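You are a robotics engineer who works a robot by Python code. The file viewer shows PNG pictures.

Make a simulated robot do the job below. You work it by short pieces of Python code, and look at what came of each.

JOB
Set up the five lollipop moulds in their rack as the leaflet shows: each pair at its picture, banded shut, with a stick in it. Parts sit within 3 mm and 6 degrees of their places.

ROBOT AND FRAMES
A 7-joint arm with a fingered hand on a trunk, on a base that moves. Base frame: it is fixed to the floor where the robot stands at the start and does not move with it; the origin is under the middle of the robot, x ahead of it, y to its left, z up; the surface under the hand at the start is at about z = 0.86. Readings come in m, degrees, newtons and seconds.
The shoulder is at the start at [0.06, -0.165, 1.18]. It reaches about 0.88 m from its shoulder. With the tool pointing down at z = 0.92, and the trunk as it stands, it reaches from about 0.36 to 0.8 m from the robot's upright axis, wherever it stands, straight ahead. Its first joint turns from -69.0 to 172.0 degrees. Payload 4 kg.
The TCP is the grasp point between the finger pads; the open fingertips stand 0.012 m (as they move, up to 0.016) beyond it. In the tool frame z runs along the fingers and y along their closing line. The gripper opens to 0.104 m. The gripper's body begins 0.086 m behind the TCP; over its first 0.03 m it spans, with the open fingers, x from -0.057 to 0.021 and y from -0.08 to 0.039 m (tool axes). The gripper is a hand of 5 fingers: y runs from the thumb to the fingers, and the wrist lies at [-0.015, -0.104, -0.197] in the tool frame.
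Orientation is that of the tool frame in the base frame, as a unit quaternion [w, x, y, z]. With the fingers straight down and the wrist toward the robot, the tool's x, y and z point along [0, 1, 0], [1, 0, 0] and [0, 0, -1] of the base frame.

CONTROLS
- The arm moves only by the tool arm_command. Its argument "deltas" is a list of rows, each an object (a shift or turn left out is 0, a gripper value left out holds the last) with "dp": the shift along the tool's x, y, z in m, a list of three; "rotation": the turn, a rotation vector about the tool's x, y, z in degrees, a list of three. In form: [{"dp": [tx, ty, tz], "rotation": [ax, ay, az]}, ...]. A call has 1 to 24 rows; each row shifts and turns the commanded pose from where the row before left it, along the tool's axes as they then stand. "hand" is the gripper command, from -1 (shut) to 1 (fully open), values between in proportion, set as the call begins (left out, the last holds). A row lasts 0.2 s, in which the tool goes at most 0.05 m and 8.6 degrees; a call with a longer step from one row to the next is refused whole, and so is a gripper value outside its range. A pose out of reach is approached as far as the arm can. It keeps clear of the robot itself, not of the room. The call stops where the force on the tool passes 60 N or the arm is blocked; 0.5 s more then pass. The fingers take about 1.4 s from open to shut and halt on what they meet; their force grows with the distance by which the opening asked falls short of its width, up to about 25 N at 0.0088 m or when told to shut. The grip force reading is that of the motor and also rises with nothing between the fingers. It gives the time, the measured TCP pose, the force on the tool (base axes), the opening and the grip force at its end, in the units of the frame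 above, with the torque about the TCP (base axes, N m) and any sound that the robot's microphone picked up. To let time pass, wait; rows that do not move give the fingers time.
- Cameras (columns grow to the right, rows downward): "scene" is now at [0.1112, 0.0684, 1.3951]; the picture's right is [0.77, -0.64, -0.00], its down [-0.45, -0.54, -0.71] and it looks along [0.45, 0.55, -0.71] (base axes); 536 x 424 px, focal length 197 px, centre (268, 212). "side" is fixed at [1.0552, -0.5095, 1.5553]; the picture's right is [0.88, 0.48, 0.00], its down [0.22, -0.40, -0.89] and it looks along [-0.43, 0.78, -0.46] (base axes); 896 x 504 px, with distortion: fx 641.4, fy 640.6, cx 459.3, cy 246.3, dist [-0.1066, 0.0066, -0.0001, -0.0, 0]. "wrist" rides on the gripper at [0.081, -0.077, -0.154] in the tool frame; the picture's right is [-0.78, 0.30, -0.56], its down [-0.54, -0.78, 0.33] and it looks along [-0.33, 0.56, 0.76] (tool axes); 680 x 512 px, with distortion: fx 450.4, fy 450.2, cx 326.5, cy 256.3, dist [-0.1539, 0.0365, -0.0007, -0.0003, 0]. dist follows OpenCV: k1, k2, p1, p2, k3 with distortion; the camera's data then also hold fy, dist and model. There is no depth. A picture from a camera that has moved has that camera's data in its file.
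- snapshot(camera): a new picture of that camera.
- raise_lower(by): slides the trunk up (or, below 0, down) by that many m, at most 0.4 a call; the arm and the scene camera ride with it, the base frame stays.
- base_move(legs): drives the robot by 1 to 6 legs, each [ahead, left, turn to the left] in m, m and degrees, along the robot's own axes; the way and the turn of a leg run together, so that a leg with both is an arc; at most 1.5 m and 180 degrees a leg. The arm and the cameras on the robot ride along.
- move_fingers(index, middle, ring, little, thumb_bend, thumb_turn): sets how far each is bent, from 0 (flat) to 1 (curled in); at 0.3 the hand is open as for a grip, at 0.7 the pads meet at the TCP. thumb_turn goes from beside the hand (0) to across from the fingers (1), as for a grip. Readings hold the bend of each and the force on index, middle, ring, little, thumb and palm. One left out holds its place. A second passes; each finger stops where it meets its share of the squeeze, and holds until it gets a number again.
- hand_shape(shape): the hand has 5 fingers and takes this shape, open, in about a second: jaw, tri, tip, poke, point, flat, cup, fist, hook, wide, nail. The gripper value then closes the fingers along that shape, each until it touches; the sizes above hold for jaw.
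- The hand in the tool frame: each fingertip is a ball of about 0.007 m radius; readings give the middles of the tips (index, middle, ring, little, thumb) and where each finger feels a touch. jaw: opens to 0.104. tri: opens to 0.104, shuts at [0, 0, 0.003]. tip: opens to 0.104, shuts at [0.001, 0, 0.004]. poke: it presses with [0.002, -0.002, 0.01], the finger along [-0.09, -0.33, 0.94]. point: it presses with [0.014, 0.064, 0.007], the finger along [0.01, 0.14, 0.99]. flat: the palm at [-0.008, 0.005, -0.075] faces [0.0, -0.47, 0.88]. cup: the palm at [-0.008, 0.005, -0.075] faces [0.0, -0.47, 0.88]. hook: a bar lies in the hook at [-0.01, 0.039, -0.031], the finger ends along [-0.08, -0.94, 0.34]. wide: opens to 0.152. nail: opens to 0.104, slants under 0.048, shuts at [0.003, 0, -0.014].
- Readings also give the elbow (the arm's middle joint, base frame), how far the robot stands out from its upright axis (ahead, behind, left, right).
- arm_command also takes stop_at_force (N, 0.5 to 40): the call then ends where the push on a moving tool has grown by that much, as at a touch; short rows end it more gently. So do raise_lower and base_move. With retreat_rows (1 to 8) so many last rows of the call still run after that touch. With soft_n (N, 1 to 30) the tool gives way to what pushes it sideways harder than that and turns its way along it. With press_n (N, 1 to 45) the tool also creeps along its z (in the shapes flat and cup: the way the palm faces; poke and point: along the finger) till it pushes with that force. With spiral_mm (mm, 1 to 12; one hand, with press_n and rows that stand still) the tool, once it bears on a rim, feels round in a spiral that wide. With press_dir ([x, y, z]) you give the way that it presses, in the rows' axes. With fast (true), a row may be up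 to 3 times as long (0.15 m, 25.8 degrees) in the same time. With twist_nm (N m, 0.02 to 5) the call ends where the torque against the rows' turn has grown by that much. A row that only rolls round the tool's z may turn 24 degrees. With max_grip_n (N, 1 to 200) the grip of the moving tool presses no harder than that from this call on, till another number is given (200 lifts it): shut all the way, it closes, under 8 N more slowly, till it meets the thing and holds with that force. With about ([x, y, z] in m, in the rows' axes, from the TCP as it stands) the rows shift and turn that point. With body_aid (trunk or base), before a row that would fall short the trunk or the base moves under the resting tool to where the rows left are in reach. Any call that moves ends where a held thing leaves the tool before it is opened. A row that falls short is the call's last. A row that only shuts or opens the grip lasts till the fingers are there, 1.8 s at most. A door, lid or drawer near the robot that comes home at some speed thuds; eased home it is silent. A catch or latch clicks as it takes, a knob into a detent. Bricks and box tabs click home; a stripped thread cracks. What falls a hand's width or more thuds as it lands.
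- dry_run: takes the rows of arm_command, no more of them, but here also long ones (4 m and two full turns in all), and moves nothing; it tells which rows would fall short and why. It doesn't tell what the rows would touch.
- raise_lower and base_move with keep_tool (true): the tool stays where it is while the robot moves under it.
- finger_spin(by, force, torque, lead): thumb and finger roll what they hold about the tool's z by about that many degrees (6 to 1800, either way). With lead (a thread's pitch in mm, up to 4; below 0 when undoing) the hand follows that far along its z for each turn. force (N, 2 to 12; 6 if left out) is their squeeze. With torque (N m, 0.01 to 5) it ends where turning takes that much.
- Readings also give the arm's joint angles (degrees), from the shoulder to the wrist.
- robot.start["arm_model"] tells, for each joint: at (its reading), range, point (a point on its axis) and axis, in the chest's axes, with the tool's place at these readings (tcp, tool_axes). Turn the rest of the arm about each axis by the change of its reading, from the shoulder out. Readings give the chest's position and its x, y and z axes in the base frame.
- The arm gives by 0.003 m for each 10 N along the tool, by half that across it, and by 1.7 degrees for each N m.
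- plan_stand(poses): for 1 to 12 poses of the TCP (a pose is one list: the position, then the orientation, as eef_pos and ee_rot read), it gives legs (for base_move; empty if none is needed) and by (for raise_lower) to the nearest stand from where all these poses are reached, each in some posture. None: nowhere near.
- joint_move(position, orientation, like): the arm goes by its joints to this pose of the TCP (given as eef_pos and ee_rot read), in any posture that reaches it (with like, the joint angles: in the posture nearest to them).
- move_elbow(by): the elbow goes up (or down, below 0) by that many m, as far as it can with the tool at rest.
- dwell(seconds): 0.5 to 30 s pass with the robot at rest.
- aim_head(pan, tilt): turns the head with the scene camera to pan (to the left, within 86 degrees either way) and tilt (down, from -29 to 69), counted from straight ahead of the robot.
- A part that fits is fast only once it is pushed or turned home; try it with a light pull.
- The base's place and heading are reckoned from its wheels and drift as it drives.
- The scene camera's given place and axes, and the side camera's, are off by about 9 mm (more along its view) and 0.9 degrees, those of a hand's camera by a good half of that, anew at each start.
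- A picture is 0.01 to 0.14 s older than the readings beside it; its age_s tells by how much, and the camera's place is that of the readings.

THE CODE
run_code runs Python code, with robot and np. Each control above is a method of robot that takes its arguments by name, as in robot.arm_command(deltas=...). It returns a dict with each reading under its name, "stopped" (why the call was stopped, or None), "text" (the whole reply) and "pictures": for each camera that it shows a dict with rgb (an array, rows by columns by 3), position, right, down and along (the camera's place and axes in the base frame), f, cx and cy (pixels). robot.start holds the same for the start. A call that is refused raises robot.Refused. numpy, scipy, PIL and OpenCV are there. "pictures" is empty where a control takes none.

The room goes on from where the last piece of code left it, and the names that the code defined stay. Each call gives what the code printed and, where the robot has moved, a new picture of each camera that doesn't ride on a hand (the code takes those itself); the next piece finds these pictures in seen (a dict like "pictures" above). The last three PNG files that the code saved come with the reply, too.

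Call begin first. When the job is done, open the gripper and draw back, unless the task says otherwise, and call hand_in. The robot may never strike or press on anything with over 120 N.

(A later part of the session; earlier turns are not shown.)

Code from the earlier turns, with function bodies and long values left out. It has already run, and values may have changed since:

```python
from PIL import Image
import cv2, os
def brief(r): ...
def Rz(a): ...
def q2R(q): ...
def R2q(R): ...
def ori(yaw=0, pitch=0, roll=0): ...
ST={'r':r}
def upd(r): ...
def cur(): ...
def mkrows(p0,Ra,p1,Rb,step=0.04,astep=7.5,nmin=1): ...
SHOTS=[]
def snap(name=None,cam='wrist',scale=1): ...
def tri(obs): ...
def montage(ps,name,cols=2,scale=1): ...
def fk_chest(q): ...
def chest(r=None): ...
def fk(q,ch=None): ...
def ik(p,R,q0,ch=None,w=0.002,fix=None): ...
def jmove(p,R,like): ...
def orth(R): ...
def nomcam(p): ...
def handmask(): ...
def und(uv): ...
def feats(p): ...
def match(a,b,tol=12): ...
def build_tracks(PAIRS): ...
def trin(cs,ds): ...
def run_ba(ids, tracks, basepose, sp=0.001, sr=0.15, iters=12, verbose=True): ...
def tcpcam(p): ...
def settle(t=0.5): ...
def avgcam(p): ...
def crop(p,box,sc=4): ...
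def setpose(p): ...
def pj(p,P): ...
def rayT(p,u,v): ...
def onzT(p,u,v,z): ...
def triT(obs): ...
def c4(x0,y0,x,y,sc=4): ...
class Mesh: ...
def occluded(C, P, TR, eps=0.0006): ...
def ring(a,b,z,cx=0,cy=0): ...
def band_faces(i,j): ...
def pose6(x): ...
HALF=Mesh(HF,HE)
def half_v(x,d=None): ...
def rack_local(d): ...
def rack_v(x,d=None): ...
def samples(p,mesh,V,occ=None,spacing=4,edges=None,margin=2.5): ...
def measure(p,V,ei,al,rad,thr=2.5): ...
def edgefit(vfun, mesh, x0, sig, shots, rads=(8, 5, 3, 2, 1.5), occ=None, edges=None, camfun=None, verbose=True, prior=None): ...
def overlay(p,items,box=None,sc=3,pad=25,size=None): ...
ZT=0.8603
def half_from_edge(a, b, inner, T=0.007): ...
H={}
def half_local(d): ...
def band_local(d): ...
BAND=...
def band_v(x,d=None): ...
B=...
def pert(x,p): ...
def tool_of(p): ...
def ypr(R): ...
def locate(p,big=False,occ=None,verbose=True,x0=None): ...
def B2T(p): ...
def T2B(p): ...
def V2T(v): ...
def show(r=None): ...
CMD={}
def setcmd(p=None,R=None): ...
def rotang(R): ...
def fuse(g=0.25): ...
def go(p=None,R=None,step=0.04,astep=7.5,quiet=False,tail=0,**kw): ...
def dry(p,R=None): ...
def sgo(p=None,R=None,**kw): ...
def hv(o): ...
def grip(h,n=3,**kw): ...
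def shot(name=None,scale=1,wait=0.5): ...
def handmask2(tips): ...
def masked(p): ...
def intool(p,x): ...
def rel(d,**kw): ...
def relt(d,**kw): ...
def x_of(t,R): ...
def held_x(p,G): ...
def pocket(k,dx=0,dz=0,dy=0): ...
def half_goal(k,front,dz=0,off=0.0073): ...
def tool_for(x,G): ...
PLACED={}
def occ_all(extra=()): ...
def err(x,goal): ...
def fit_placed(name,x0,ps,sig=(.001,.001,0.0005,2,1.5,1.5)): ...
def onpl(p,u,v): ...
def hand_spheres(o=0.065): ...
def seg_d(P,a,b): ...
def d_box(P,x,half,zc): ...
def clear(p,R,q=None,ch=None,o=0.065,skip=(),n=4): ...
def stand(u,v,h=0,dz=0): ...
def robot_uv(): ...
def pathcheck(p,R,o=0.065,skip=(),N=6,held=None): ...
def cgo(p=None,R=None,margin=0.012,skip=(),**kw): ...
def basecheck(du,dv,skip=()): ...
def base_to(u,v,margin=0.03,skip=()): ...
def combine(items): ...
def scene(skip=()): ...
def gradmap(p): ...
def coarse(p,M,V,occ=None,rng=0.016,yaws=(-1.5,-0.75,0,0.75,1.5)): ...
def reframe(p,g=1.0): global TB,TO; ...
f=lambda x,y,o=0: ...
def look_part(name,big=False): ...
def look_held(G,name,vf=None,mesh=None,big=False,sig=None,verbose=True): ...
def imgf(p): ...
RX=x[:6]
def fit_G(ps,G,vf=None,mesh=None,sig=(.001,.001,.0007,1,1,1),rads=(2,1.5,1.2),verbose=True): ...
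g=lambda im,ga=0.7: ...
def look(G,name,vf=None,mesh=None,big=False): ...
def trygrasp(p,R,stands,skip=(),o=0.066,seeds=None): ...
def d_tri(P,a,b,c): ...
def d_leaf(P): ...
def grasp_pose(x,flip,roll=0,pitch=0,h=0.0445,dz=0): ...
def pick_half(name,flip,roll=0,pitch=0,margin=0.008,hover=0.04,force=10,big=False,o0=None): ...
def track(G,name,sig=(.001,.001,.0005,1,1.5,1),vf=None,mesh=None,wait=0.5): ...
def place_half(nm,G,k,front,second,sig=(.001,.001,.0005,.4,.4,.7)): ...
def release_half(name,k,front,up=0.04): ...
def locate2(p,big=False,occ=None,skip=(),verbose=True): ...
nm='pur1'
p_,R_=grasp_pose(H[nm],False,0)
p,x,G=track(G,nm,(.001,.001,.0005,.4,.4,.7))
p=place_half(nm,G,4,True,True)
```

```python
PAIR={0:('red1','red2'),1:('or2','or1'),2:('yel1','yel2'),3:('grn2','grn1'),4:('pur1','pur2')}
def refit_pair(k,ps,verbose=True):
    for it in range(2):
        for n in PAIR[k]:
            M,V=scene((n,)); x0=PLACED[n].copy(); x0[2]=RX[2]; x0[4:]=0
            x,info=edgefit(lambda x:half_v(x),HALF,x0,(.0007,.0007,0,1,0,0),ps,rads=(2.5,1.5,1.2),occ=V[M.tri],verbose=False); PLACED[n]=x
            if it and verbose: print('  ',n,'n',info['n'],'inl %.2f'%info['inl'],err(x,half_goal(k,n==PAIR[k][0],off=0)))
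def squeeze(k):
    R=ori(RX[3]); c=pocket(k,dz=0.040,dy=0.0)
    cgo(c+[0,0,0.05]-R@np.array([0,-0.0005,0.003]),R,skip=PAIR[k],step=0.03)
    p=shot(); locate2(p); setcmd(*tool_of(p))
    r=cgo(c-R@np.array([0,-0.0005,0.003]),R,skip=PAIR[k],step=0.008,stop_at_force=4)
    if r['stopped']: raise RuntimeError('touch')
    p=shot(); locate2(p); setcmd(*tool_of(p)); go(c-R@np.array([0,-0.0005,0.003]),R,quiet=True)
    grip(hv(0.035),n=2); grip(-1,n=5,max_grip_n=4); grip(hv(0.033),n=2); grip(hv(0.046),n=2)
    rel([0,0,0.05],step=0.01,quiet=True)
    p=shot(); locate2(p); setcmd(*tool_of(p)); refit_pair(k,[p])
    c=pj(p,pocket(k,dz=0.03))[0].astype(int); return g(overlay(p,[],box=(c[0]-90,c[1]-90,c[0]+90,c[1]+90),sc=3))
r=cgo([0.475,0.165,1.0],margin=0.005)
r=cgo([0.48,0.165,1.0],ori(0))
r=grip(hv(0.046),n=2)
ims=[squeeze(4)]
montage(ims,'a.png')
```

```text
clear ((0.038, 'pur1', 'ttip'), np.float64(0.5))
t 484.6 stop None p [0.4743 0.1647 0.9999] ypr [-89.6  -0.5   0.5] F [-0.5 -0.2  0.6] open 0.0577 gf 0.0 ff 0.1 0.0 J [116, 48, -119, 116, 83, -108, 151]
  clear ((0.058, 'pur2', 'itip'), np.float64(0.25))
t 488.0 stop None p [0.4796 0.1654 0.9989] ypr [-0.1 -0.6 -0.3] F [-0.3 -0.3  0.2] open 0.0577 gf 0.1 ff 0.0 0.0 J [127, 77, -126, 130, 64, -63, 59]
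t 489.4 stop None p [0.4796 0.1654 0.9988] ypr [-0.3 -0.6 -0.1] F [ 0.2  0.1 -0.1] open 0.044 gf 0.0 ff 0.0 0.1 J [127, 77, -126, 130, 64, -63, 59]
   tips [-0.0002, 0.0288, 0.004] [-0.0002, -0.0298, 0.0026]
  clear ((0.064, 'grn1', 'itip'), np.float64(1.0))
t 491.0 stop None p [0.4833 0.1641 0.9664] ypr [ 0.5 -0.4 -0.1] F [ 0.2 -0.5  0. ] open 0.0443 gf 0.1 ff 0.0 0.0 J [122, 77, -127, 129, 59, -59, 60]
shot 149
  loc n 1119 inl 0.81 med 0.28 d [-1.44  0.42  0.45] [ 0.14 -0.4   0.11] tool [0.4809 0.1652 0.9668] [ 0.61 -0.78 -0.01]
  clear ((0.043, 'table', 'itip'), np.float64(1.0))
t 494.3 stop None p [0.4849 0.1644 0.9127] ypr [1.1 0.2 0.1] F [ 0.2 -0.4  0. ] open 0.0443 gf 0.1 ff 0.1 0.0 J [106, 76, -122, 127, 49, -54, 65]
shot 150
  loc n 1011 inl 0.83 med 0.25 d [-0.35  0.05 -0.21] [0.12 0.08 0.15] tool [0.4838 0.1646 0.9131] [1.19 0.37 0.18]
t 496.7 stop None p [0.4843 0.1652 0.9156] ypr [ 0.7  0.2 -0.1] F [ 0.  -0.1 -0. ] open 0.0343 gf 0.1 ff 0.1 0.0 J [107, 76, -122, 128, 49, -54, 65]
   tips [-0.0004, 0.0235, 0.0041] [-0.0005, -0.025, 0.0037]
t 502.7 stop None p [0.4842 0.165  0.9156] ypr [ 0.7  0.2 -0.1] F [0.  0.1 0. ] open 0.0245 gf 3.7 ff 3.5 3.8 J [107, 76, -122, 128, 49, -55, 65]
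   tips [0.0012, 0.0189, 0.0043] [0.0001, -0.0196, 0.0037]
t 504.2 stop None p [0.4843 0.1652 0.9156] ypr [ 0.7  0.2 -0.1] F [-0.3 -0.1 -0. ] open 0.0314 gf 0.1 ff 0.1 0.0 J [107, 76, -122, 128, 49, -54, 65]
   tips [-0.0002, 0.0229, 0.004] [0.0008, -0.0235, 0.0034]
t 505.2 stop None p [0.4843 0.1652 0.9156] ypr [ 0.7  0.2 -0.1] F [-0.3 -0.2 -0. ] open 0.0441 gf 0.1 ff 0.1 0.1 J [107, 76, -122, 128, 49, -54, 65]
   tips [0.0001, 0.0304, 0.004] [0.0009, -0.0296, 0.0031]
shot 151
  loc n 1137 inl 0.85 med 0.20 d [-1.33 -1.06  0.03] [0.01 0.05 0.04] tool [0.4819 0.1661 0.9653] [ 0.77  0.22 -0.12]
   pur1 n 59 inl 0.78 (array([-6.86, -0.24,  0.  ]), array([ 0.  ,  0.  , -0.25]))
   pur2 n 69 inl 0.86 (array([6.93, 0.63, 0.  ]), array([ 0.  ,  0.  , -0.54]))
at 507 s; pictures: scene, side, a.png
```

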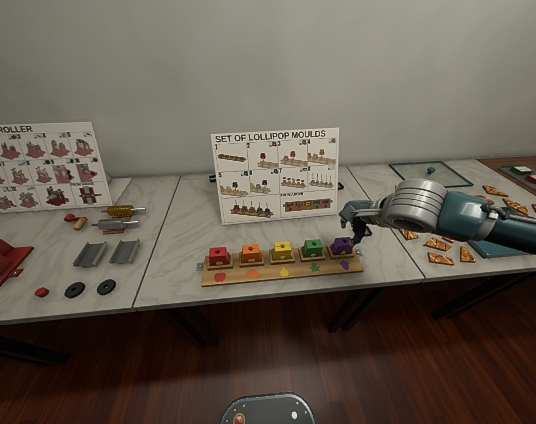

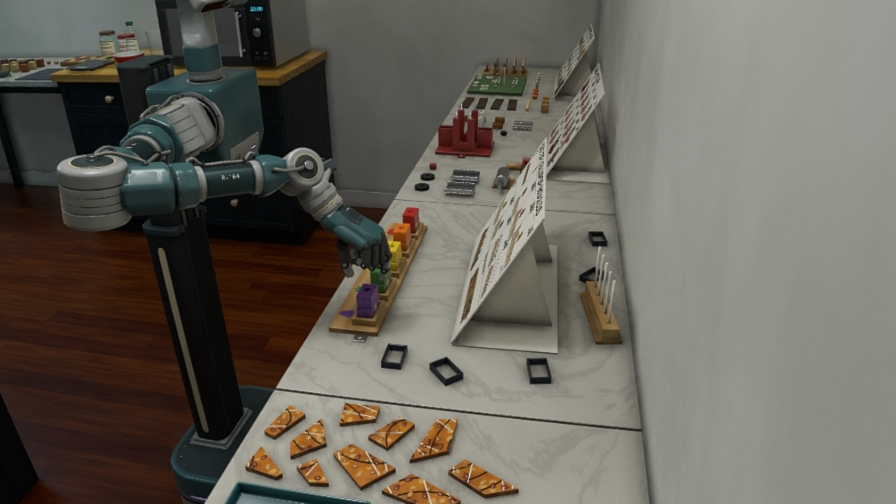

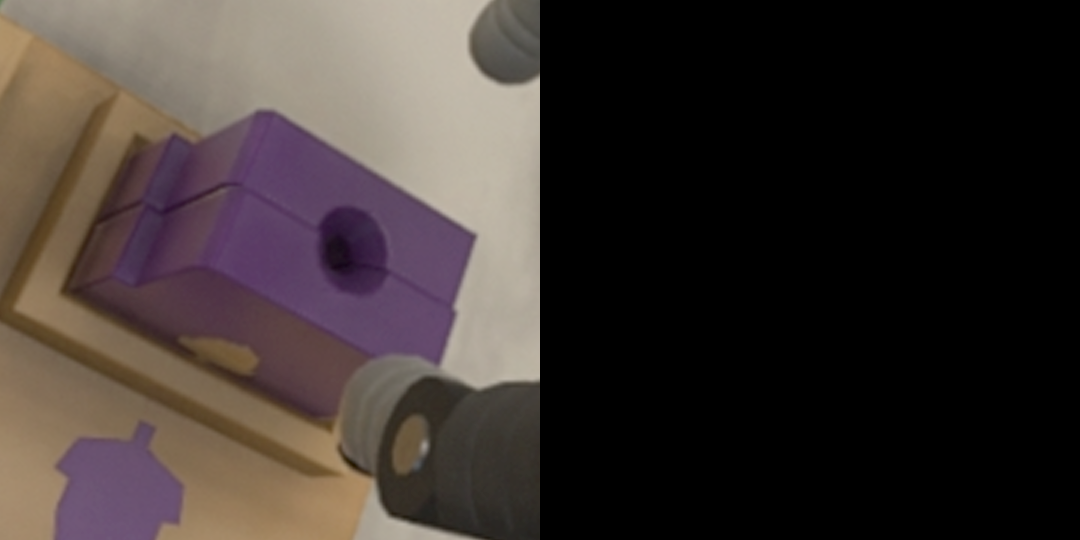

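```python
ims=[]
for k in (2,1,0):
    r=cgo(CMD['p']*[1,1,0]+[0,0,0.975],margin=0.005,quiet=True)
    r=cgo(pocket(k,dz=0.10),ori(RX[3]),quiet=True)
    ims.append(squeeze(k))
montage(ims,'a.png',cols=3)
```

```text
clear ((0.063, 'grn2', 'ttip'), np.float64(1.0))
t 510.1 stop None p [0.4806 0.3439 0.9638] ypr [ 0.7 -0.2 -0.1] F [ 0.8 -0.3  0.8] open 0.0443 gf 0.1 ff 0.1 0.1 J [107, 44, -113, 131, 54, -73, 94]
shot 152
  loc n 1069 inl 0.86 med 0.23 d [-0.96 -0.29  0.23] [0.03 0.02 0.03] tool [0.48   0.3442 0.9643] [ 0.8  -0.19 -0.12]
  clear ((0.019, 'grn1', 'cdip'), np.float64(1.0))
t 512.9 stop None p [0.4824 0.3451 0.9157] ypr [ 0.7 -0.2 -0.1] F [-0.3 -0.3  0.4] open 0.0443 gf 0.0 ff 0.0 0.1 J [102, 43, -116, 130, 45, -72, 98]
shot 153
  loc n 1002 inl 0.83 med 0.25 d [-1.15  0.04  0.3 ] [ 0.05 -0.02  0.09] tool [0.4806 0.3455 0.9161] [ 0.81 -0.2  -0.08]
t 514.9 stop None p [0.4808 0.3438 0.9134] ypr [0.8 0.3 0.1] F [ 0.3 -0.3 -0.1] open 0.033 gf 0.1 ff 0.0 0.0 J [101, 43, -116, 130, 46, -71, 97]
   tips [0.0005, 0.0239, 0.0035] [0.0002, -0.0248, 0.0032]
t 520.9 stop None p [0.4809 0.3437 0.9132] ypr [ 0.7  0.4 -0. ] F [ 0.4 -0.2 -0.4] open 0.0228 gf 4.0 ff 4.7 4.4 J [101, 43, -116, 130, 46, -71, 97]
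   tips [0.0, 0.0184, 0.0041] [-0.0005, -0.0203, 0.0024]
t 522.6 stop None p [0.4808 0.3437 0.9134] ypr [ 0.8  0.4 -0. ] F [ 0.2 -0.1  0.1] open 0.0307 gf 0.0 ff 0.0 0.0 J [101, 43, -116, 130, 46, -71, 97]
   tips [-0.0002, 0.0228, 0.0039] [0.0008, -0.0231, 0.0036]
t 523.8 stop None p [0.4808 0.3438 0.9134] ypr [ 0.8  0.4 -0. ] F [ 0.1  0.1 -0.1] open 0.0414 gf 0.0 ff 0.0 0.1 J [101, 43, -116, 130, 46, -71, 97]
   tips [-0.0007, 0.0297, 0.0039] [0.0003, -0.0294, 0.0028]
shot 154
  loc n 1047 inl 0.82 med 0.22 d [-1.1 -0.5  0.4] [ 0.01 -0.    0.03] tool [0.4794 0.3452 0.9645] [ 0.81  0.37 -0.  ]
   yel1 n 65 inl 0.68 (array([-7.03,  0.34,  0.  ]), array([0.  , 0.  , 0.29]))
   yel2 n 67 inl 0.96 (array([ 6.78, -0.23,  0.  ]), array([0.  , 0.  , 0.07]))
  clear ((0.063, 'red1', 'ttip'), np.float64(1.0))
t 528.7 stop None p [0.4788 0.435  0.9633] ypr [ 0.9 -0.1 -0.1] F [ 0.2 -0.4  0.4] open 0.0414 gf 0.0 ff 0.1 0.0 J [106, 27, -109, 125, 57, -78, 103]
shot 155
  loc n 950 inl 0.83 med 0.33 d [-1.54 -0.58  0.71] [-0.07  0.03  0.02] tool [0.478  0.4349 0.965 ] [ 0.85 -0.04 -0.11]
  clear ((0.019, 'yel1', 'cdip'), np.float64(1.0))
t 531.6 stop None p [0.4789 0.4345 0.9154] ypr [ 0.9 -0.1 -0.1] F [ 0.3  0.1 -0.2] open 0.0414 gf 0.1 ff 0.1 0.1 J [101, 26, -113, 124, 50, -77, 106]
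shot 156
  loc n 942 inl 0.83 med 0.26 d [-1.07 -0.24 -0.9 ] [-0.03 -0.05 -0.01] tool [0.4787 0.4344 0.9154] [ 0.82 -0.08 -0.17]
t 533.7 stop None p [0.4789 0.4348 0.9152] ypr [1.2 0.1 0.5] F [-0.1  0.2  0. ] open 0.0344 gf 0.1 ff 0.0 0.1 J [100, 26, -113, 124, 49, -76, 106]
   tips [0.0012, 0.0252, 0.0045] [0.0001, -0.0246, 0.0027]
t 539.6 stop None p [0.4789 0.4348 0.9153] ypr [1.2 0.1 0.5] F [-0.1  0.   0.1] open 0.0224 gf 3.8 ff 3.9 4.0 J [100, 26, -113, 124, 49, -76, 106]
   tips [0.0, 0.0183, 0.0033] [-0.0003, -0.0218, 0.0026]
t 541.2 stop None p [0.4789 0.4348 0.9152] ypr [1.2 0.1 0.5] F [-0.   0.1  0.1] open 0.031 gf 0.1 ff 0.0 0.0 J [100, 26, -113, 124, 49, -76, 106]
   tips [0.0002, 0.0234, 0.0042] [0.0003, -0.0257, 0.0029]
t 542.2 stop None p [0.4789 0.4348 0.9153] ypr [1.2 0.1 0.5] F [0.1 0.2 0.1] open 0.0423 gf 0.1 ff 0.0 0.1 J [100, 26, -113, 124, 49, -76, 106]
   tips [0.0002, 0.0295, 0.0047] [-0.0008, -0.0305, 0.0033]
shot 157
  loc n 958 inl 0.80 med 0.36 d [-1.93  0.26 -0.76] [-0.1  -0.02  0.11] tool [0.4786 0.4344 0.9645] [ 1.34 -0.02  0.39]
   or2 n 68 inl 0.87 (array([-6.85, -0.72,  0.  ]), array([ 0.  ,  0.  , -1.28]))
   or1 n 71 inl 0.95 (array([7.35, 0.31, 0.  ]), array([ 0. ,  0. , -0.2]))
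  clear ((0.063, 'or1', 'itip'), np.float64(1.0))
t 546.6 stop None p [0.4796 0.5247 0.9651] ypr [0.8 0.2 0. ] F [0.8 0.1 0.7] open 0.0423 gf 0.2 ff 0.1 0.0 J [104, 11, -106, 114, 61, -81, 107]
shot 158
  loc n 576 inl 0.76 med 0.38 d [-1.76 -1.27 -0.69] [-0.02 -0.1  -0.07] tool [0.4774 0.5243 0.9651] [ 0.7   0.   -0.02]
  clear ((0.019, 'or1', 'cdip'), np.float64(1.0))
t 549.4 stop None p [0.4799 0.5268 0.9171] ypr [0.7 0.2 0. ] F [ 0.3 -1.   0.5] open 0.0423 gf 0.2 ff 0.0 0.1 J [100, 10, -110, 113, 55, -79, 110]
shot 159
  loc n 511 inl 0.74 med 0.35 d [-2.09 -1.37 -0.98] [ 0.   -0.08 -0.1 ] tool [0.4774 0.5258 0.916 ] [0.64 0.06 0.03]
t 551.6 stop None p [0.4796 0.5247 0.9142] ypr [0.7 0.2 0. ] F [-0.   0.1 -0.1] open 0.0314 gf 0.0 ff 0.0 0.0 J [100, 10, -110, 113, 55, -79, 110]
   tips [0.0004, 0.0242, 0.0033] [-0.0009, -0.0254, 0.0029]
t 557.6 stop None p [0.4796 0.5245 0.9138] ypr [0.7 0.2 0. ] F [-0.3 -0.5 -1.1] open 0.0242 gf 3.9 ff 4.1 4.5 J [100, 10, -110, 113, 55, -79, 110]
   tips [-0.0006, 0.0188, 0.0045] [0.0003, -0.0206, 0.0029]
t 559.1 stop None p [0.4796 0.5247 0.9143] ypr [0.7 0.2 0. ] F [-0.1 -0.2 -0.4] open 0.0319 gf 0.0 ff 0.0 0.0 J [100, 10, -110, 113, 55, -79, 110]
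   tips [-0.0003, 0.0228, 0.0045] [0.0003, -0.0243, 0.0032]
t 560.1 stop None p [0.4796 0.5247 0.9142] ypr [0.7 0.2 0. ] F [ 0.1 -0.  -0.1] open 0.0441 gf 0.1 ff 0.0 0.0 J [100, 10, -110, 113, 55, -79, 110]
   tips [-0.0004, 0.0296, 0.0043] [0.0, -0.0306, 0.0033]
shot 160
  loc n 570 inl 0.75 med 0.38 d [-1.65 -0.82 -0.81] [-0.04 -0.13 -0.04] tool [0.4778 0.5241 0.9648] [ 0.67 -0.02 -0.05]
   red1 n 67 inl 0.82 (array([-6.5 , -0.41,  0.  ]), array([ 0.  ,  0.  , -1.05]))
   red2 n 74 inl 0.89 (array([ 7.24, -0.08,  0.  ]), array([ 0.  ,  0.  , -0.72]))
at 562 s; pictures: scene, side, a.png
```

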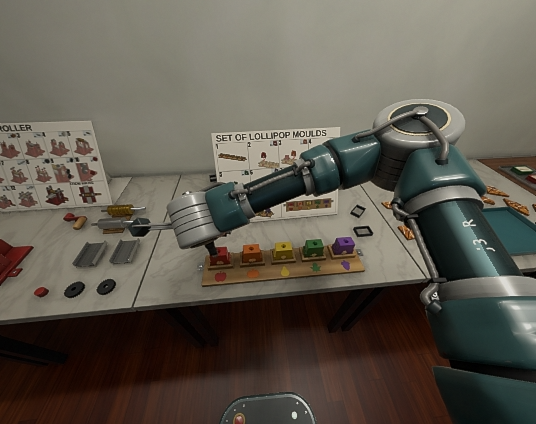

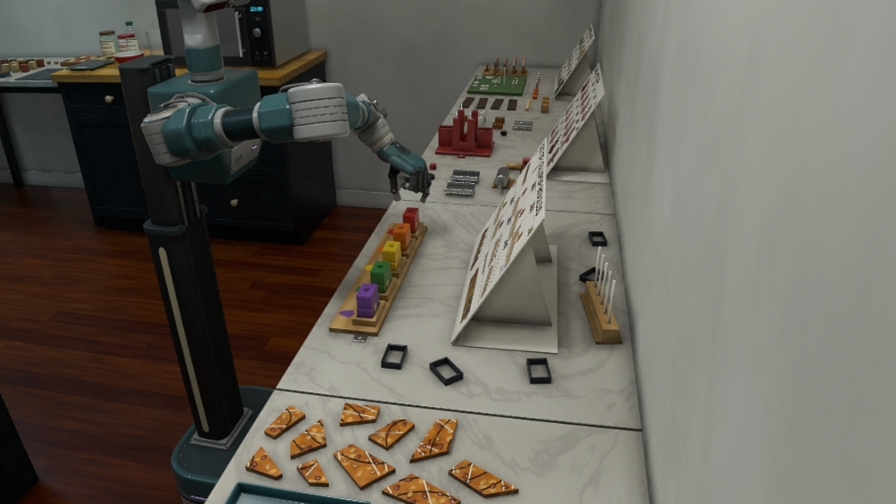

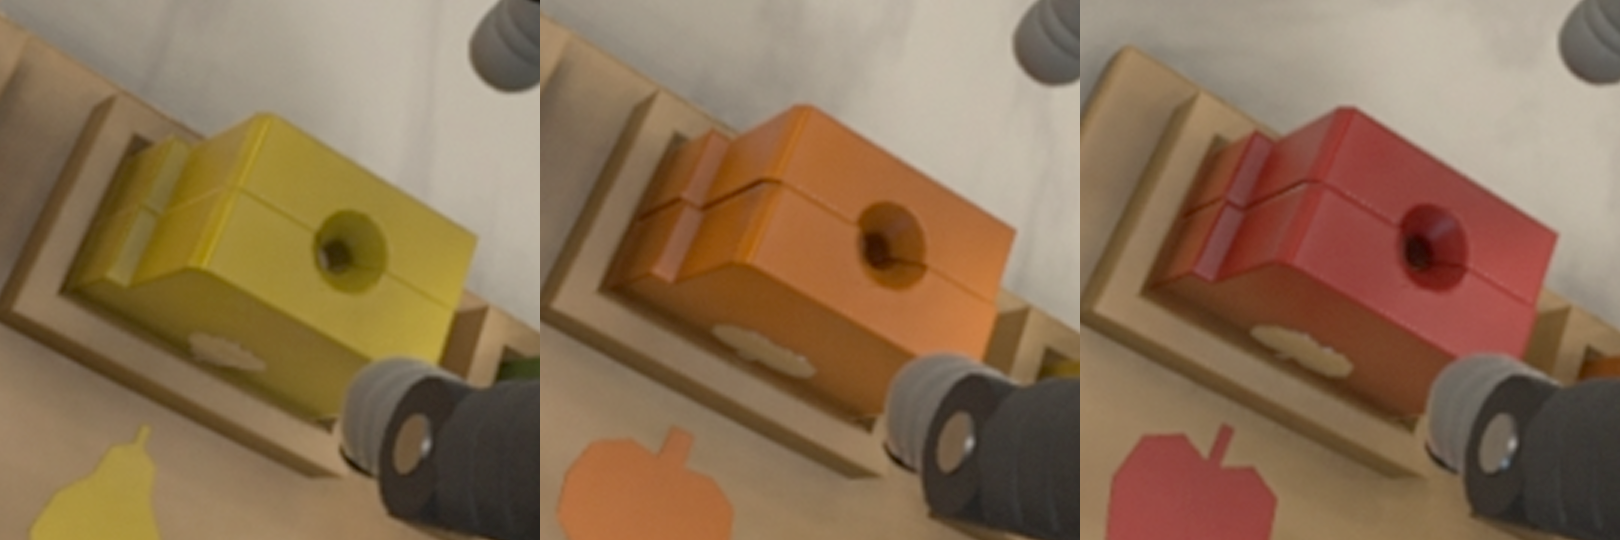

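```python
r=cgo([0.48,0.52,1.0],margin=0.005,quiet=True)
r=cgo([0.53,0.20,1.0],quiet=True)
r=grip(hv(0.056),n=2)
L=[]
for pp,R in [([0.575,0.035,0.93],ori(2)),([0.595,0.0,0.90],ori(2)),([0.60,0.05,0.90],ori(70))]:
    cgo(pp,R); p=shot(); locate2(p); setcmd(*tool_of(p)); L.append(p)
montage([g(cv2.resize(overlay(p,[(BAND,band_v(B['b1']))],sc=1,size=80)*0+overlay(p,[],box=tuple(np.r_[pj(p,B['b1'][:3])[0].astype(int)-80,pj(p,B['b1'][:3])[0].astype(int)+80]),sc=1),None,fx=4,fy=4,interpolation=cv2.INTER_CUBIC),0.5) for p in L],'a.png',cols=2)
```

```text
t 566.2 stop None p [0.5338 0.2001 0.9994] ypr [0.7 0.2 0. ] F [ 0.1 -0.1 -0.3] open 0.0534 gf 0.0 ff 0.0 0.0 J [113, 66, -113, 121, 65, -62, 61]
   tips [-0.0002, 0.0332, 0.0041] [0.0002, -0.0348, 0.0031]
  clear ((0.035, 'pur2', 'ttip'), np.float64(0.43))
t 567.7 stop None p [0.5775 0.0336 0.9291] ypr [2.6 0.2 0. ] F [ 0.9 -0.2 -0.1] open 0.0534 gf 0.0 ff 0.0 0.1 J [107, 75, -119, 97, 77, -43, 26]
shot 161
  loc n 635 inl 0.82 med 0.21 d [-0.86  0.43 -0.19] [ 0.    0.01 -0.04] tool [0.5776 0.0354 0.929 ] [ 2.49  0.12 -0.1 ]
  clear ((0.028, 'table', 'itip'), np.float64(1.0))
t 569.1 stop None p [0.5972 0.0002 0.9011] ypr [ 1.9 -0.1  0.1] F [-0.9 -0.7  0.1] open 0.0534 gf 0.0 ff 0.0 0.0 J [102, 73, -119, 88, 82, -37, 18]
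shot 162
  loc n 611 inl 0.81 med 0.31 d [-2.03  0.6  -0.42] [ 0.   -0.    0.15] tool [0.5952 0.0013 0.9014] [ 2.04 -0.13  0.01]
  clear ((0.028, 'table', 'itip'), np.float64(0.5))
t 572.1 stop None p [0.6005 0.0502 0.9013] ypr [69.7 -0.3  0.1] F [-1.2 -1.1 -0.1] open 0.0534 gf 0.0 ff 0.0 0.0 J [88, 59, -102, 59, 134, -68, -82]
shot 163
  loc n 671 inl 0.78 med 0.33 d [-0.88  0.38 -0.41] [ 0.02 -0.01 -0.16] tool [0.5999 0.05   0.9006] [69.49 -0.27  0.12]
at 573 s; pictures: scene, side, a.png
```

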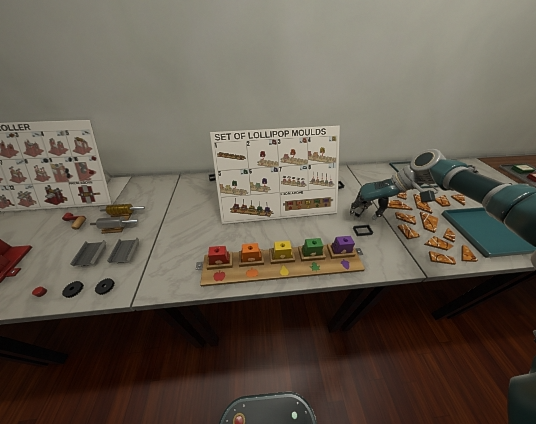

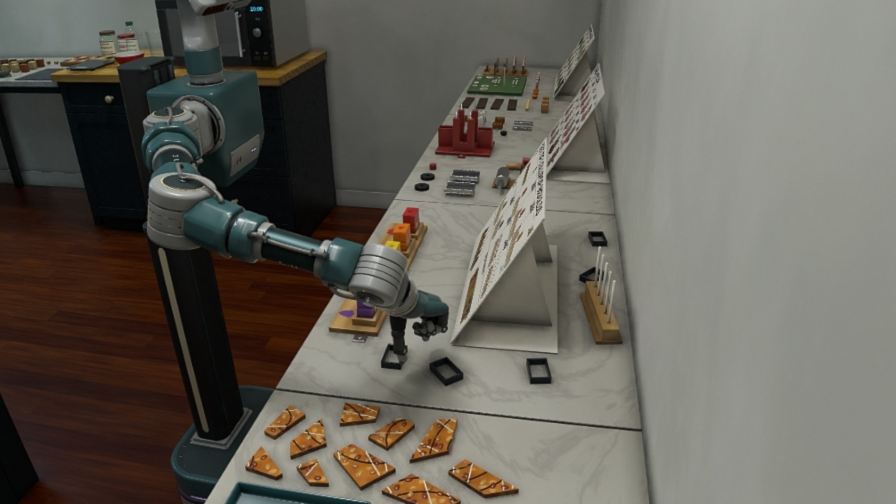

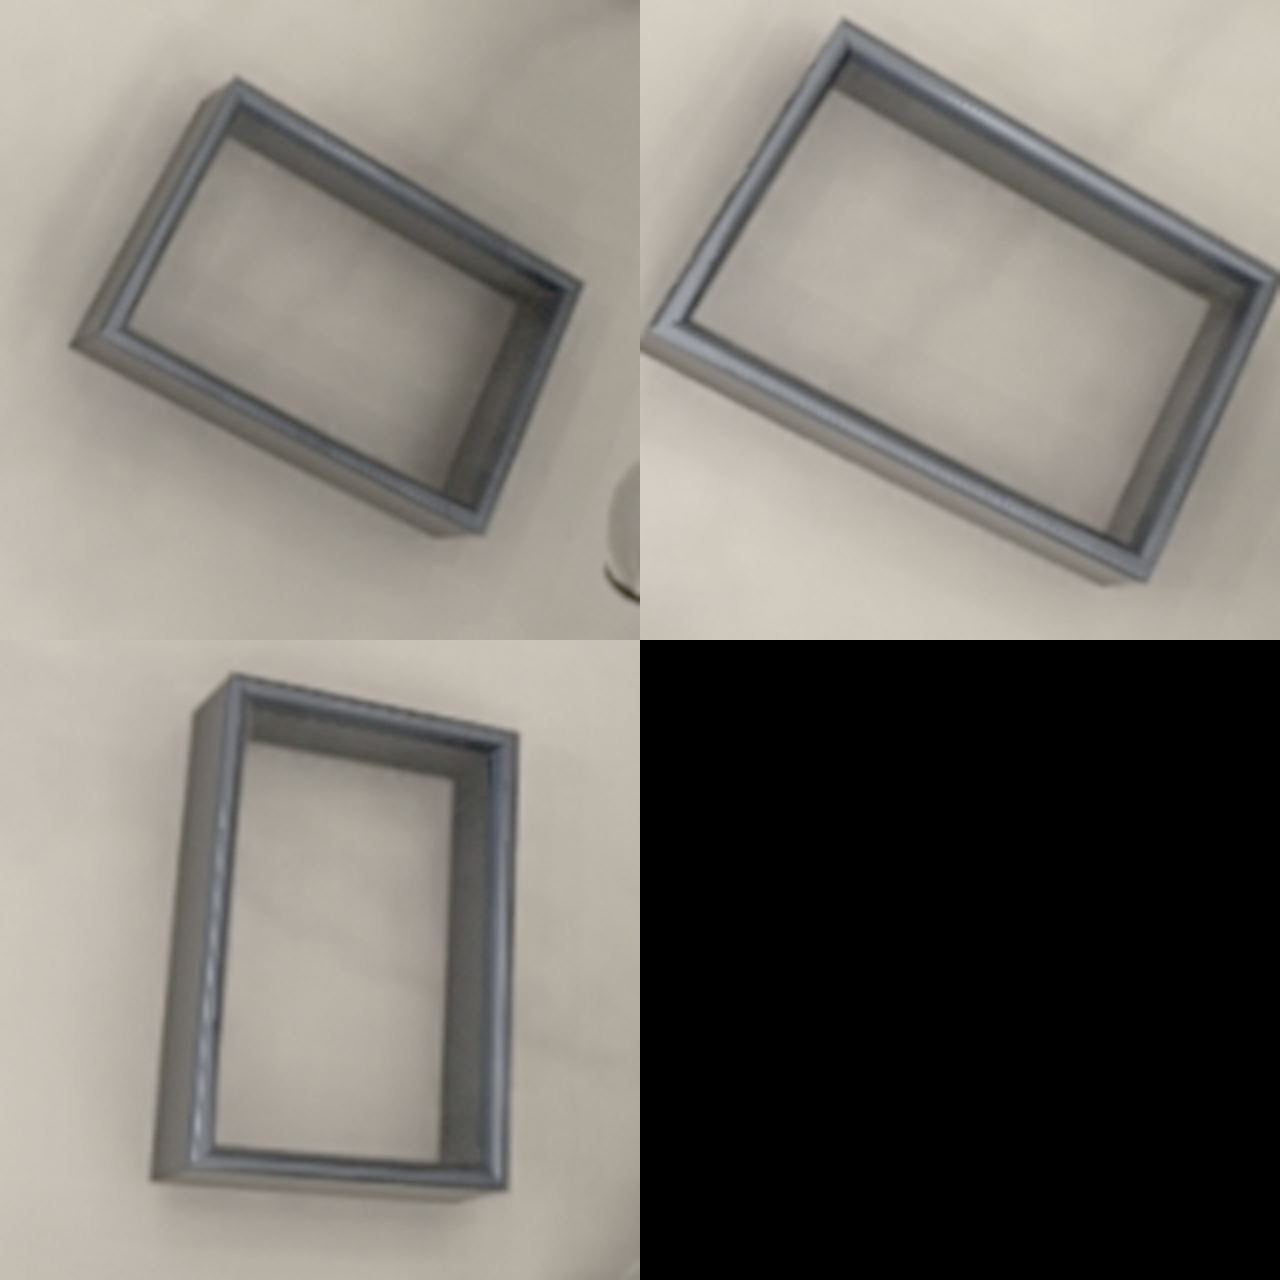

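```python
_samples=samples
def samples(p,mesh,V,occ=None,spacing=4,edges=None,margin=2.5):
    ei,al=_samples(p,mesh,V,occ,spacing,edges,margin)
    sil=getattr(mesh,'sil',None)
    if sil is not None and len(al):
        P=V[ei[:,0]]*(1-al[:,None])+V[ei[:,1]]*al[:,None]; d=V[ei[:,1]]-V[ei[:,0]]; n=np.cross(P-p['C'],d); n/=np.linalg.norm(n,axis=1)[:,None]
        need=sil[ei[:,0]]; TR=V[mesh.tri[sil[mesh.tri[:,0]]]]
        if need.any():
            h=[occluded(p['C'],p['C']+(P[need]+s_*n[need]-p['C'])*1.5,TR) for s_ in (5e-5,-5e-5)]
            keep=np.ones(len(al),bool); keep[need]=h[0]^h[1]; ei,al=ei[keep],al[keep]
    return ei,al
def band_local(d):
    oa,ob,ia,ib,h,cw,ch=d
    return np.array(ring(oa,ob,0)+ring(oa,ob,h)+ring(ia+cw,ib+cw,h)+ring(ia,ib,h-ch)+ring(ia,ib,ch)+ring(ia+cw,ib+cw,0))
BAND=Mesh(sum([band_faces(4*j,4*((j+1)%6)) for j in range(6)],[]),[(4*j+i,4*j+(i+1)%4) for j in range(6) for i in range(4)]+[(i,i+4) for i in range(4)]); BAND.sil=np.ones(24,bool)
def combine(items):
    F=[];E=[];V=[];S_=[];o=0
    for m,v in items:
        F+=[[i+o for i in f_] for f_ in m.F];E+=[(a+o,b+o) for a,b in m.E];V.append(v);o+=len(v);S_.append(getattr(m,'sil',np.zeros(len(v),bool)))
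    M=Mesh(F,E);M.sil=np.concatenate(S_); return M,np.concatenate(V)
BD=np.array([0.0265,0.0176,0.0236,0.0147,0.013,0.001,0.002])
ps=L+[SHOTS[20],SHOTS[21],SHOTS[63]]
def multi(ps):
    idx={p['id']:i for i,p in enumerate(ps)}
    def cf(x,p):
        q=dict(p); i=idx[p['id']]; q['C']=p['C']+np.r_[x[13+2*i:15+2*i],0]; return q
    return cf
x,info=edgefit(lambda x:band_v(x[:6],x[6:13]),BAND,np.r_[B['b1'],BD,np.zeros(2*len(ps))],[.002,.002,0,3,0,0,.001,.001,.001,.001,.002,.0007,.001]+[0.0007]*(2*len(ps)),ps,rads=(3,2,1.5,1.2,1.2),camfun=multi(ps))
print(x[:4],(x[6:13]*1000).round(2),(info['sd'][6:13]*1000).round(2),(x[13:]*1000).round(1))
BD=x[6:13].copy();B['b1']=x[:6].copy()
montage([g(overlay(multi(ps)(x,p),[(BAND,band_v(B['b1']))],sc=4,size=85),0.7) for p in ps[:4]],'a.png')
```

```text
fit n 860 / 860 med 0.09 inl 1.00
[ 0.5607  0.0568  0.8603 91.6854] [26.51 17.65 23.63 14.78 13.11  0.45  0.93] [0.05 0.05 0.06 0.07 0.22 0.13 0.25] [-0.2 -0.5 -0.2 -0.3 -0.2 -0.4 -0.4  0.2  0.6  0.5  0.4  0.4]
at 573 s; pictures: a.png
```

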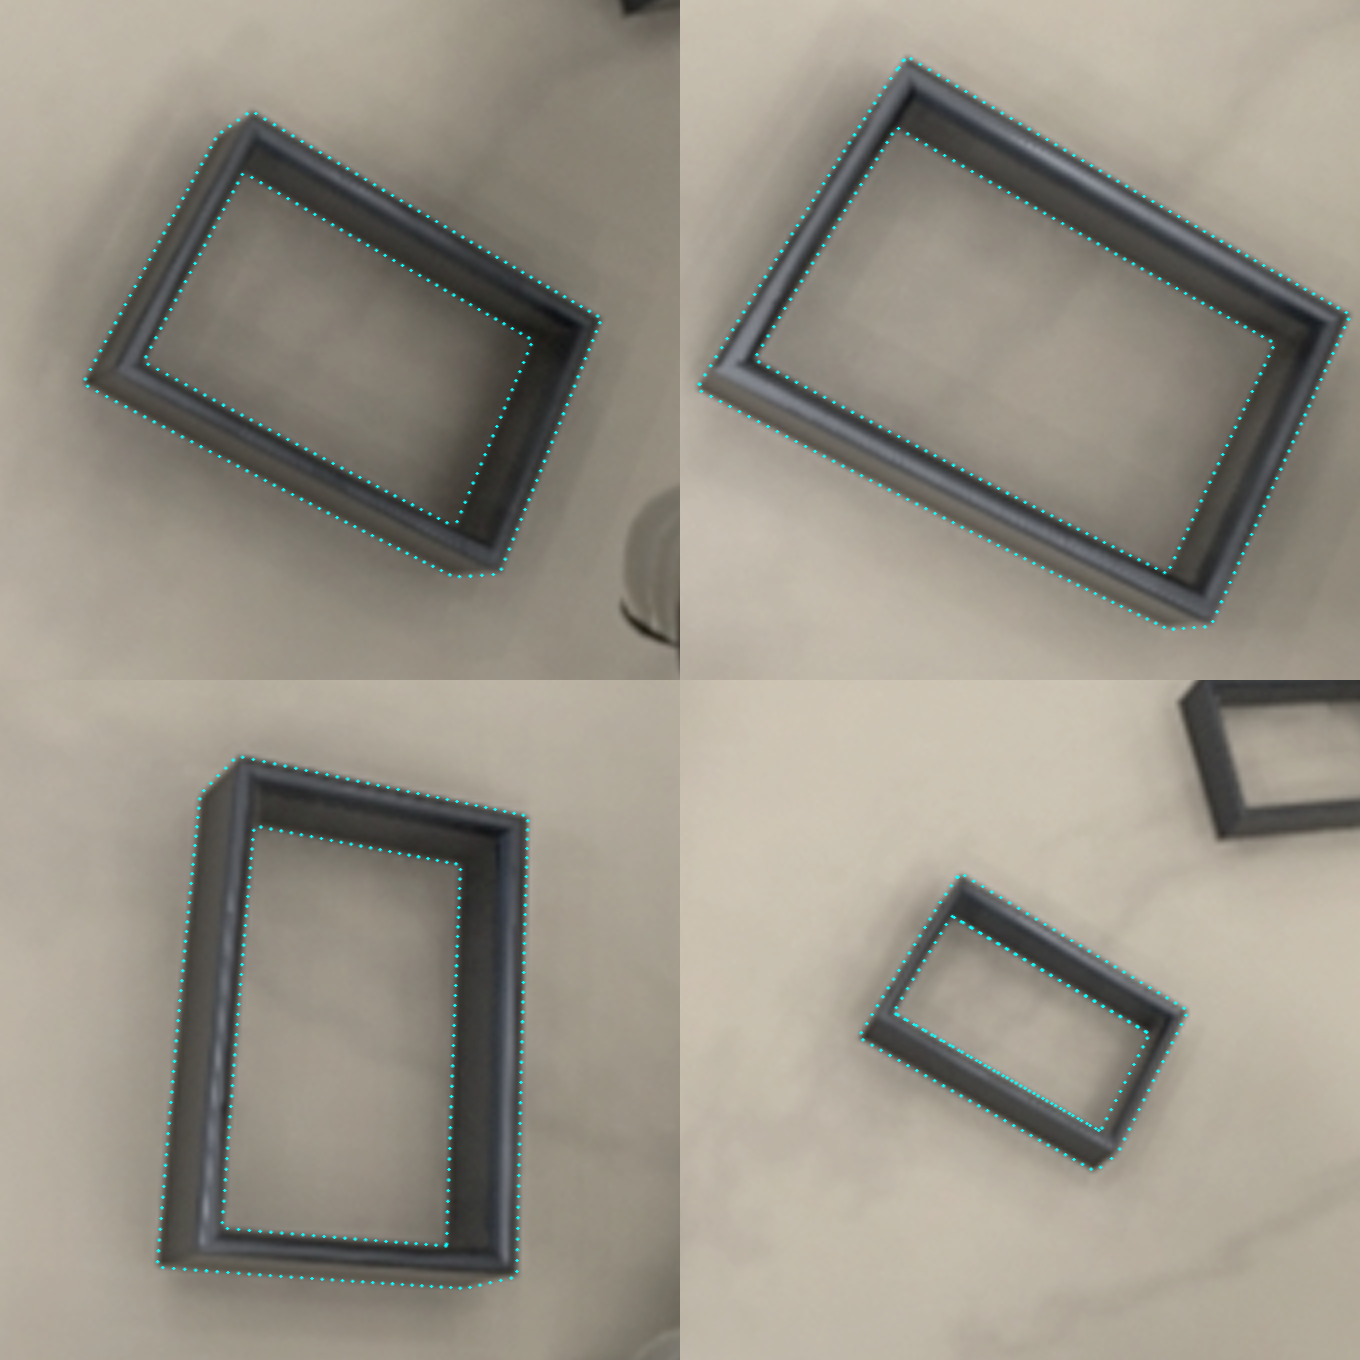

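```python
def band_grasp(x,mode,roll=0,pitch=0,dz=0,h=0.0095):
    R=ori(x[3]+mode,pitch=pitch,roll=roll); return np.array([x[0],x[1],ZT+h+dz])-R@np.array([0.0002,-0.0006,0.003]),R
def look_band(name,big=False):
    p=shot(); locate2(p,big=big,skip=(name,),occ=band_v(B[name])[BAND.tri])
    if big: reframe(p)
    M,V=scene((name,)); x,info=edgefit(lambda x:band_v(x),BAND,B[name],[.002,.002,0,3,0,0],[p],rads=(5,4,3,2,1.5,1.2),occ=V[M.tri],verbose=False)
    print('  band',name,'n',info['n'],'inl %.2f'%info['inl'],x[:4],'d',((x-B[name])[:2]*1000).round(1))
    if info['inl']<0.65 or info['n']<30:
        Image.fromarray(g(overlay(p,[(BAND,band_v(x))],sc=4,size=110))).save('a.png'); raise RuntimeError('poor fit')
    B[name]=x; setcmd(*tool_of(p)); return p,x
def pick_band(name,mode,roll=0,pitch=0,margin=0.008,o0=None,hover=0.03,lift=0.03):
    short=abs(abs(mode)-90)<1; w=0.0353 if short else 0.053; o0=o0 or w+0.016
    if abs(ST['r']['opening']-o0)>0.004: grip(hv(o0),n=2)
    cgo(*band_grasp(B[name],mode,roll,pitch,dz=hover),margin=margin,step=0.03)
    p,x=look_band(name)
    r=cgo(*band_grasp(x,mode,roll,pitch,dz=0.003),margin=margin,skip=('table',),step=0.007,stop_at_force=5)
    if r['stopped']: raise RuntimeError('touched on the way down')
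    p,x=look_band(name); t,R=band_grasp(x,mode,roll,pitch)
    print('  residual',((t-CMD['p'])*1000).round(2)); r=go(t,R,step=0.002,stop_at_force=4,quiet=True)
    G=(R.T@(x[:3]-t),R.T@pose6(x)[1])
    grip(hv(w+0.007),n=2); r=grip(-1,n=5,max_grip_n=8)
    if not w-0.008<r['opening']<w+0.002: raise RuntimeError('odd opening')
    rel([0,0,lift],step=0.008,quiet=True)
    p=shot(); G2=fit_G([p],G,band_v,BAND,sig=(.002,.002,.001,3,3,3),rads=(5,4,3,2,1.5)); ST['Gp']=G
    montage([masked(p),g(overlay(p,[(BAND,band_v(held_x(p,G2)))],sc=2.5,size=102))],'a.png')
    return G2
r=cgo([0.58,0.04,0.93],ori(2))
nm='b1'
G=pick_band(nm,-90)
```

```text
clear ((0.033, 'table', 'itip'), np.float64(0.17))
t 574.9 stop None p [0.58   0.039  0.9302] ypr [ 2.4  0.2 -0.1] F [-0.2  0.2 -1.4] open 0.0534 gf 0.0 ff 0.1 0.0 J [106, 74, -117, 97, 76, -43, 27]
  clear ((0.03, 'table', 'itip'), np.float64(1.0))
t 576.4 stop None p [0.5608 0.0556 0.9041] ypr [2.  0.2 0. ] F [0.5 1.1 0.6] open 0.0534 gf 0.1 ff 0.0 0.0 J [103, 76, -118, 102, 68, -41, 35]
shot 164
  loc n 508 inl 0.82 med 0.32 d [ 0.12 -0.14 -0.71] [0.01 0.06 0.18] tool [0.5608 0.056  0.9037] [2.18 0.23 0.04]
  band b1 n 133 inl 0.99 [ 0.5612  0.0567  0.8603 91.8323] d [ 0.5 -0.1]
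  clear ((0.068, 'leaf', 'idip'), np.float64(1.0))
t 578.5 stop None p [0.5629 0.0554 0.8755] ypr [ 1.5 -0.2  0.1] F [ 0.4 -0.4  0.5] open 0.0534 gf 0.0 ff 0.1 0.2 J [99, 75, -119, 101, 64, -37, 39]
shot 165
  loc n 517 inl 0.80 med 0.16 d [-0.76  0.13 -0.15] [-0.03  0.    0.06] tool [0.5618 0.0562 0.8757] [ 1.6  -0.23  0.09]
  band b1 n 147 inl 0.94 [ 0.561   0.0573  0.8603 91.8253] d [-0.2  0.6]
  residual [-0.22  0.89 -2.92]
t 580.7 stop None p [0.5639 0.0554 0.8728] ypr [ 2.  -0.2 -0.4] F [ 0.  -0.   0.2] open 0.0423 gf 0.1 ff 0.0 0.0 J [98, 74, -119, 101, 64, -37, 39]
   tips [0.0003, 0.0286, 0.0036] [0.0001, -0.0288, 0.0027]
t 582.8 stop None p [0.5639 0.0555 0.8728] ypr [ 2.  -0.2 -0.4] F [-0.1  0.   0.2] open 0.0308 gf 7.8 ff 6.8 6.7 J [98, 74, -119, 101, 64, -37, 39]
   tips [0.0002, 0.0224, 0.0041] [-0.0003, -0.0229, 0.0029]
shot 166
  G fit n 105 inl 1.00 G [-0.07  0.66 13.23] d [-0.27  1.26  0.73] [-0.54 -0.32  0.9 ]
at 585 s; pictures: scene, side, a.png
```

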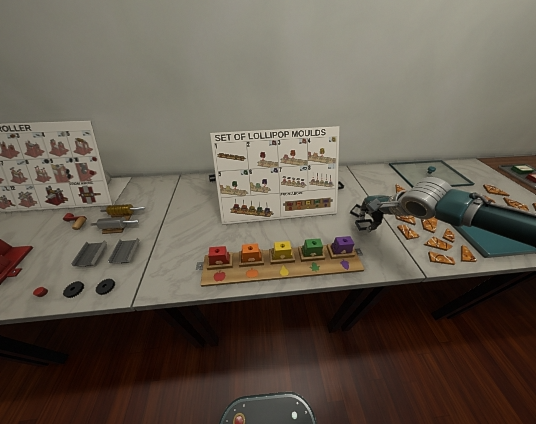

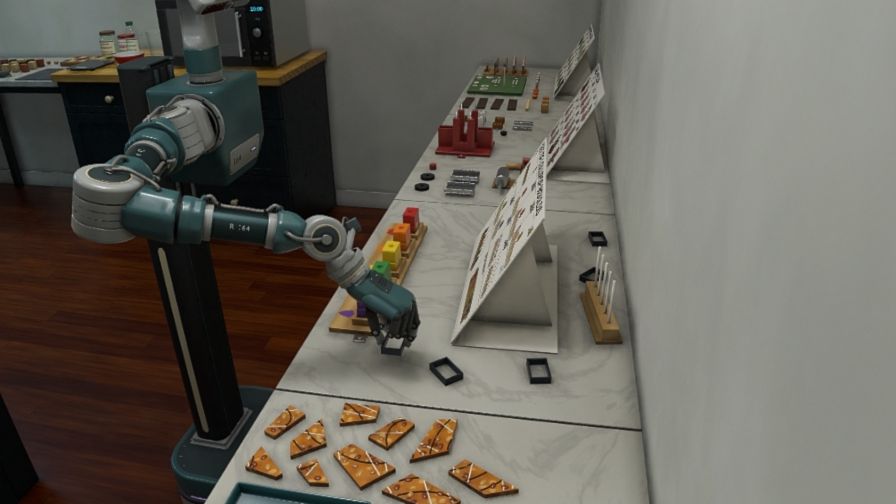

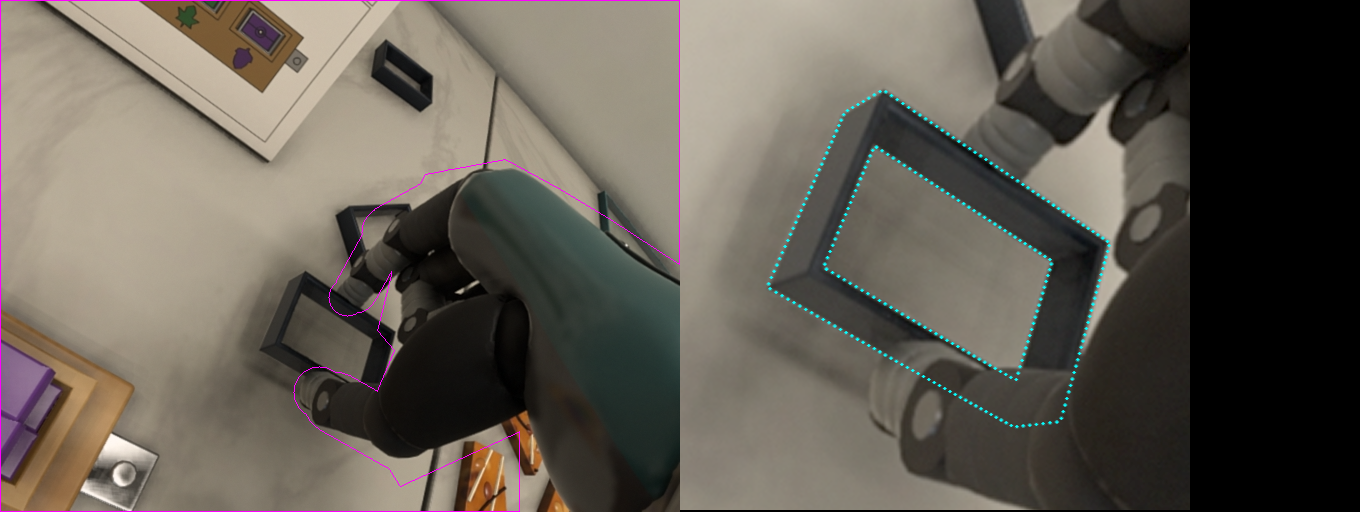

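```python
def pair_pose(k):
    a,b=[PLACED[n] for n in PAIR[k]]; ya=((a[3]+180-90+90)%180-90+((b[3]-90+90)%180-90))/2
    return np.r_[(a[:2]+b[:2])/2,RX[2],ya+90,0,0]
def band_goal(k,dz,G):
    x=pair_pose(k).copy(); x[2]+=dz
    if rotang(tool_for(x,G)[1]@CMD['R'].T)>90: x[3]+=180
    return x
TOP=0.058;SEAT=0.0298
def band_hover(nm,G,k):
    cgo(*tool_for(band_goal(k,TOP+0.028,G),G),step=0.03,astep=6)
    p,x,G=track(G,nm,(.0008,.0008,.0004,1,1.5,1),band_v,BAND)
    oc=band_v(x)[BAND.tri]
    for it in range(2):
        for n in PAIR[k]:
            M,V=scene((n,nm)); x0=PLACED[n].copy(); x0[2]=RX[2]; x0[4:]=0
            PLACED[n],info=edgefit(lambda x:half_v(x),HALF,x0,(.0003,.0003,0,.4,0,0),[p],rads=(2,1.5,1.2),occ=np.concatenate([V[M.tri],oc]),verbose=False)
            if it: print('  ',n,'n',info['n'],'inl %.2f'%info['inl'],err(PLACED[n],half_goal(k,n==PAIR[k][0],off=0)))
    for i in range(4):
        goal=band_goal(k,TOP+0.003,G)
        r=go(*tool_for(goal,G),step=0.005 if i==0 else 0.001,stop_at_force=3,tail=1,quiet=True)
        p,x=look(G,nm,band_v,BAND); e=err(x,goal); print('  ',e)
        if np.abs(e[0][:2]).max()<0.45 and np.abs(e[1]).max()<0.7: break
    montage([g(overlay(p,[],box=(235,250,425,420),sc=4),0.6),g(overlay(p,[(BAND,band_v(x)),scene((nm,))],box=(235,250,425,420),sc=4),0.6)],'a.png')
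    return G,e
r=cgo([0.56,0.06,0.99],step=0.02,quiet=True)
r=cgo([0.50,0.40,1.0],step=0.03,quiet=True)
G,e=band_hover(nm,G,0)
```

```text
clear ((0.03, 'red2', 'itip'), np.float64(1.0))
t 590.5 stop None p [0.4775 0.5256 0.9673] ypr [0.8 0.6 0.3] F [0.8 0.7 0. ] open 0.0322 gf 8.4 ff 7.4 7.4 J [105, 11, -106, 114, 62, -80, 107]
shot 167
  loc n 546 inl 0.77 med 0.29 d [-1.18 -0.9  -0.19] [ 0.01 -0.08  0.05] tool [0.4763 0.5246 0.9679] [0.87 0.48 0.23]
  track n 106 inl 0.98 d [ 0.37 -0.04 -0.02] [ 0.05  0.24 -0.4 ]
   red1 n 41 inl 0.98 (array([-6.4 , -0.41,  0.  ]), array([ 0.  ,  0.  , -1.12]))
   red2 n 50 inl 0.94 (array([ 7.29, -0.06,  0.  ]), array([ 0.  ,  0.  , -0.59]))
shot 168
  loc n 511 inl 0.75 med 0.31 d [-1.6  -0.51 -0.61] [ 0.04 -0.11 -0.09] tool [0.4766 0.5241 0.9468] [ 0.35  0.62 -0.19]
   (array([-0.12, -0.15,  0.36]), array([-0.27,  0.13, -0.14]))
at 593 s; pictures: scene, side, a.png
```

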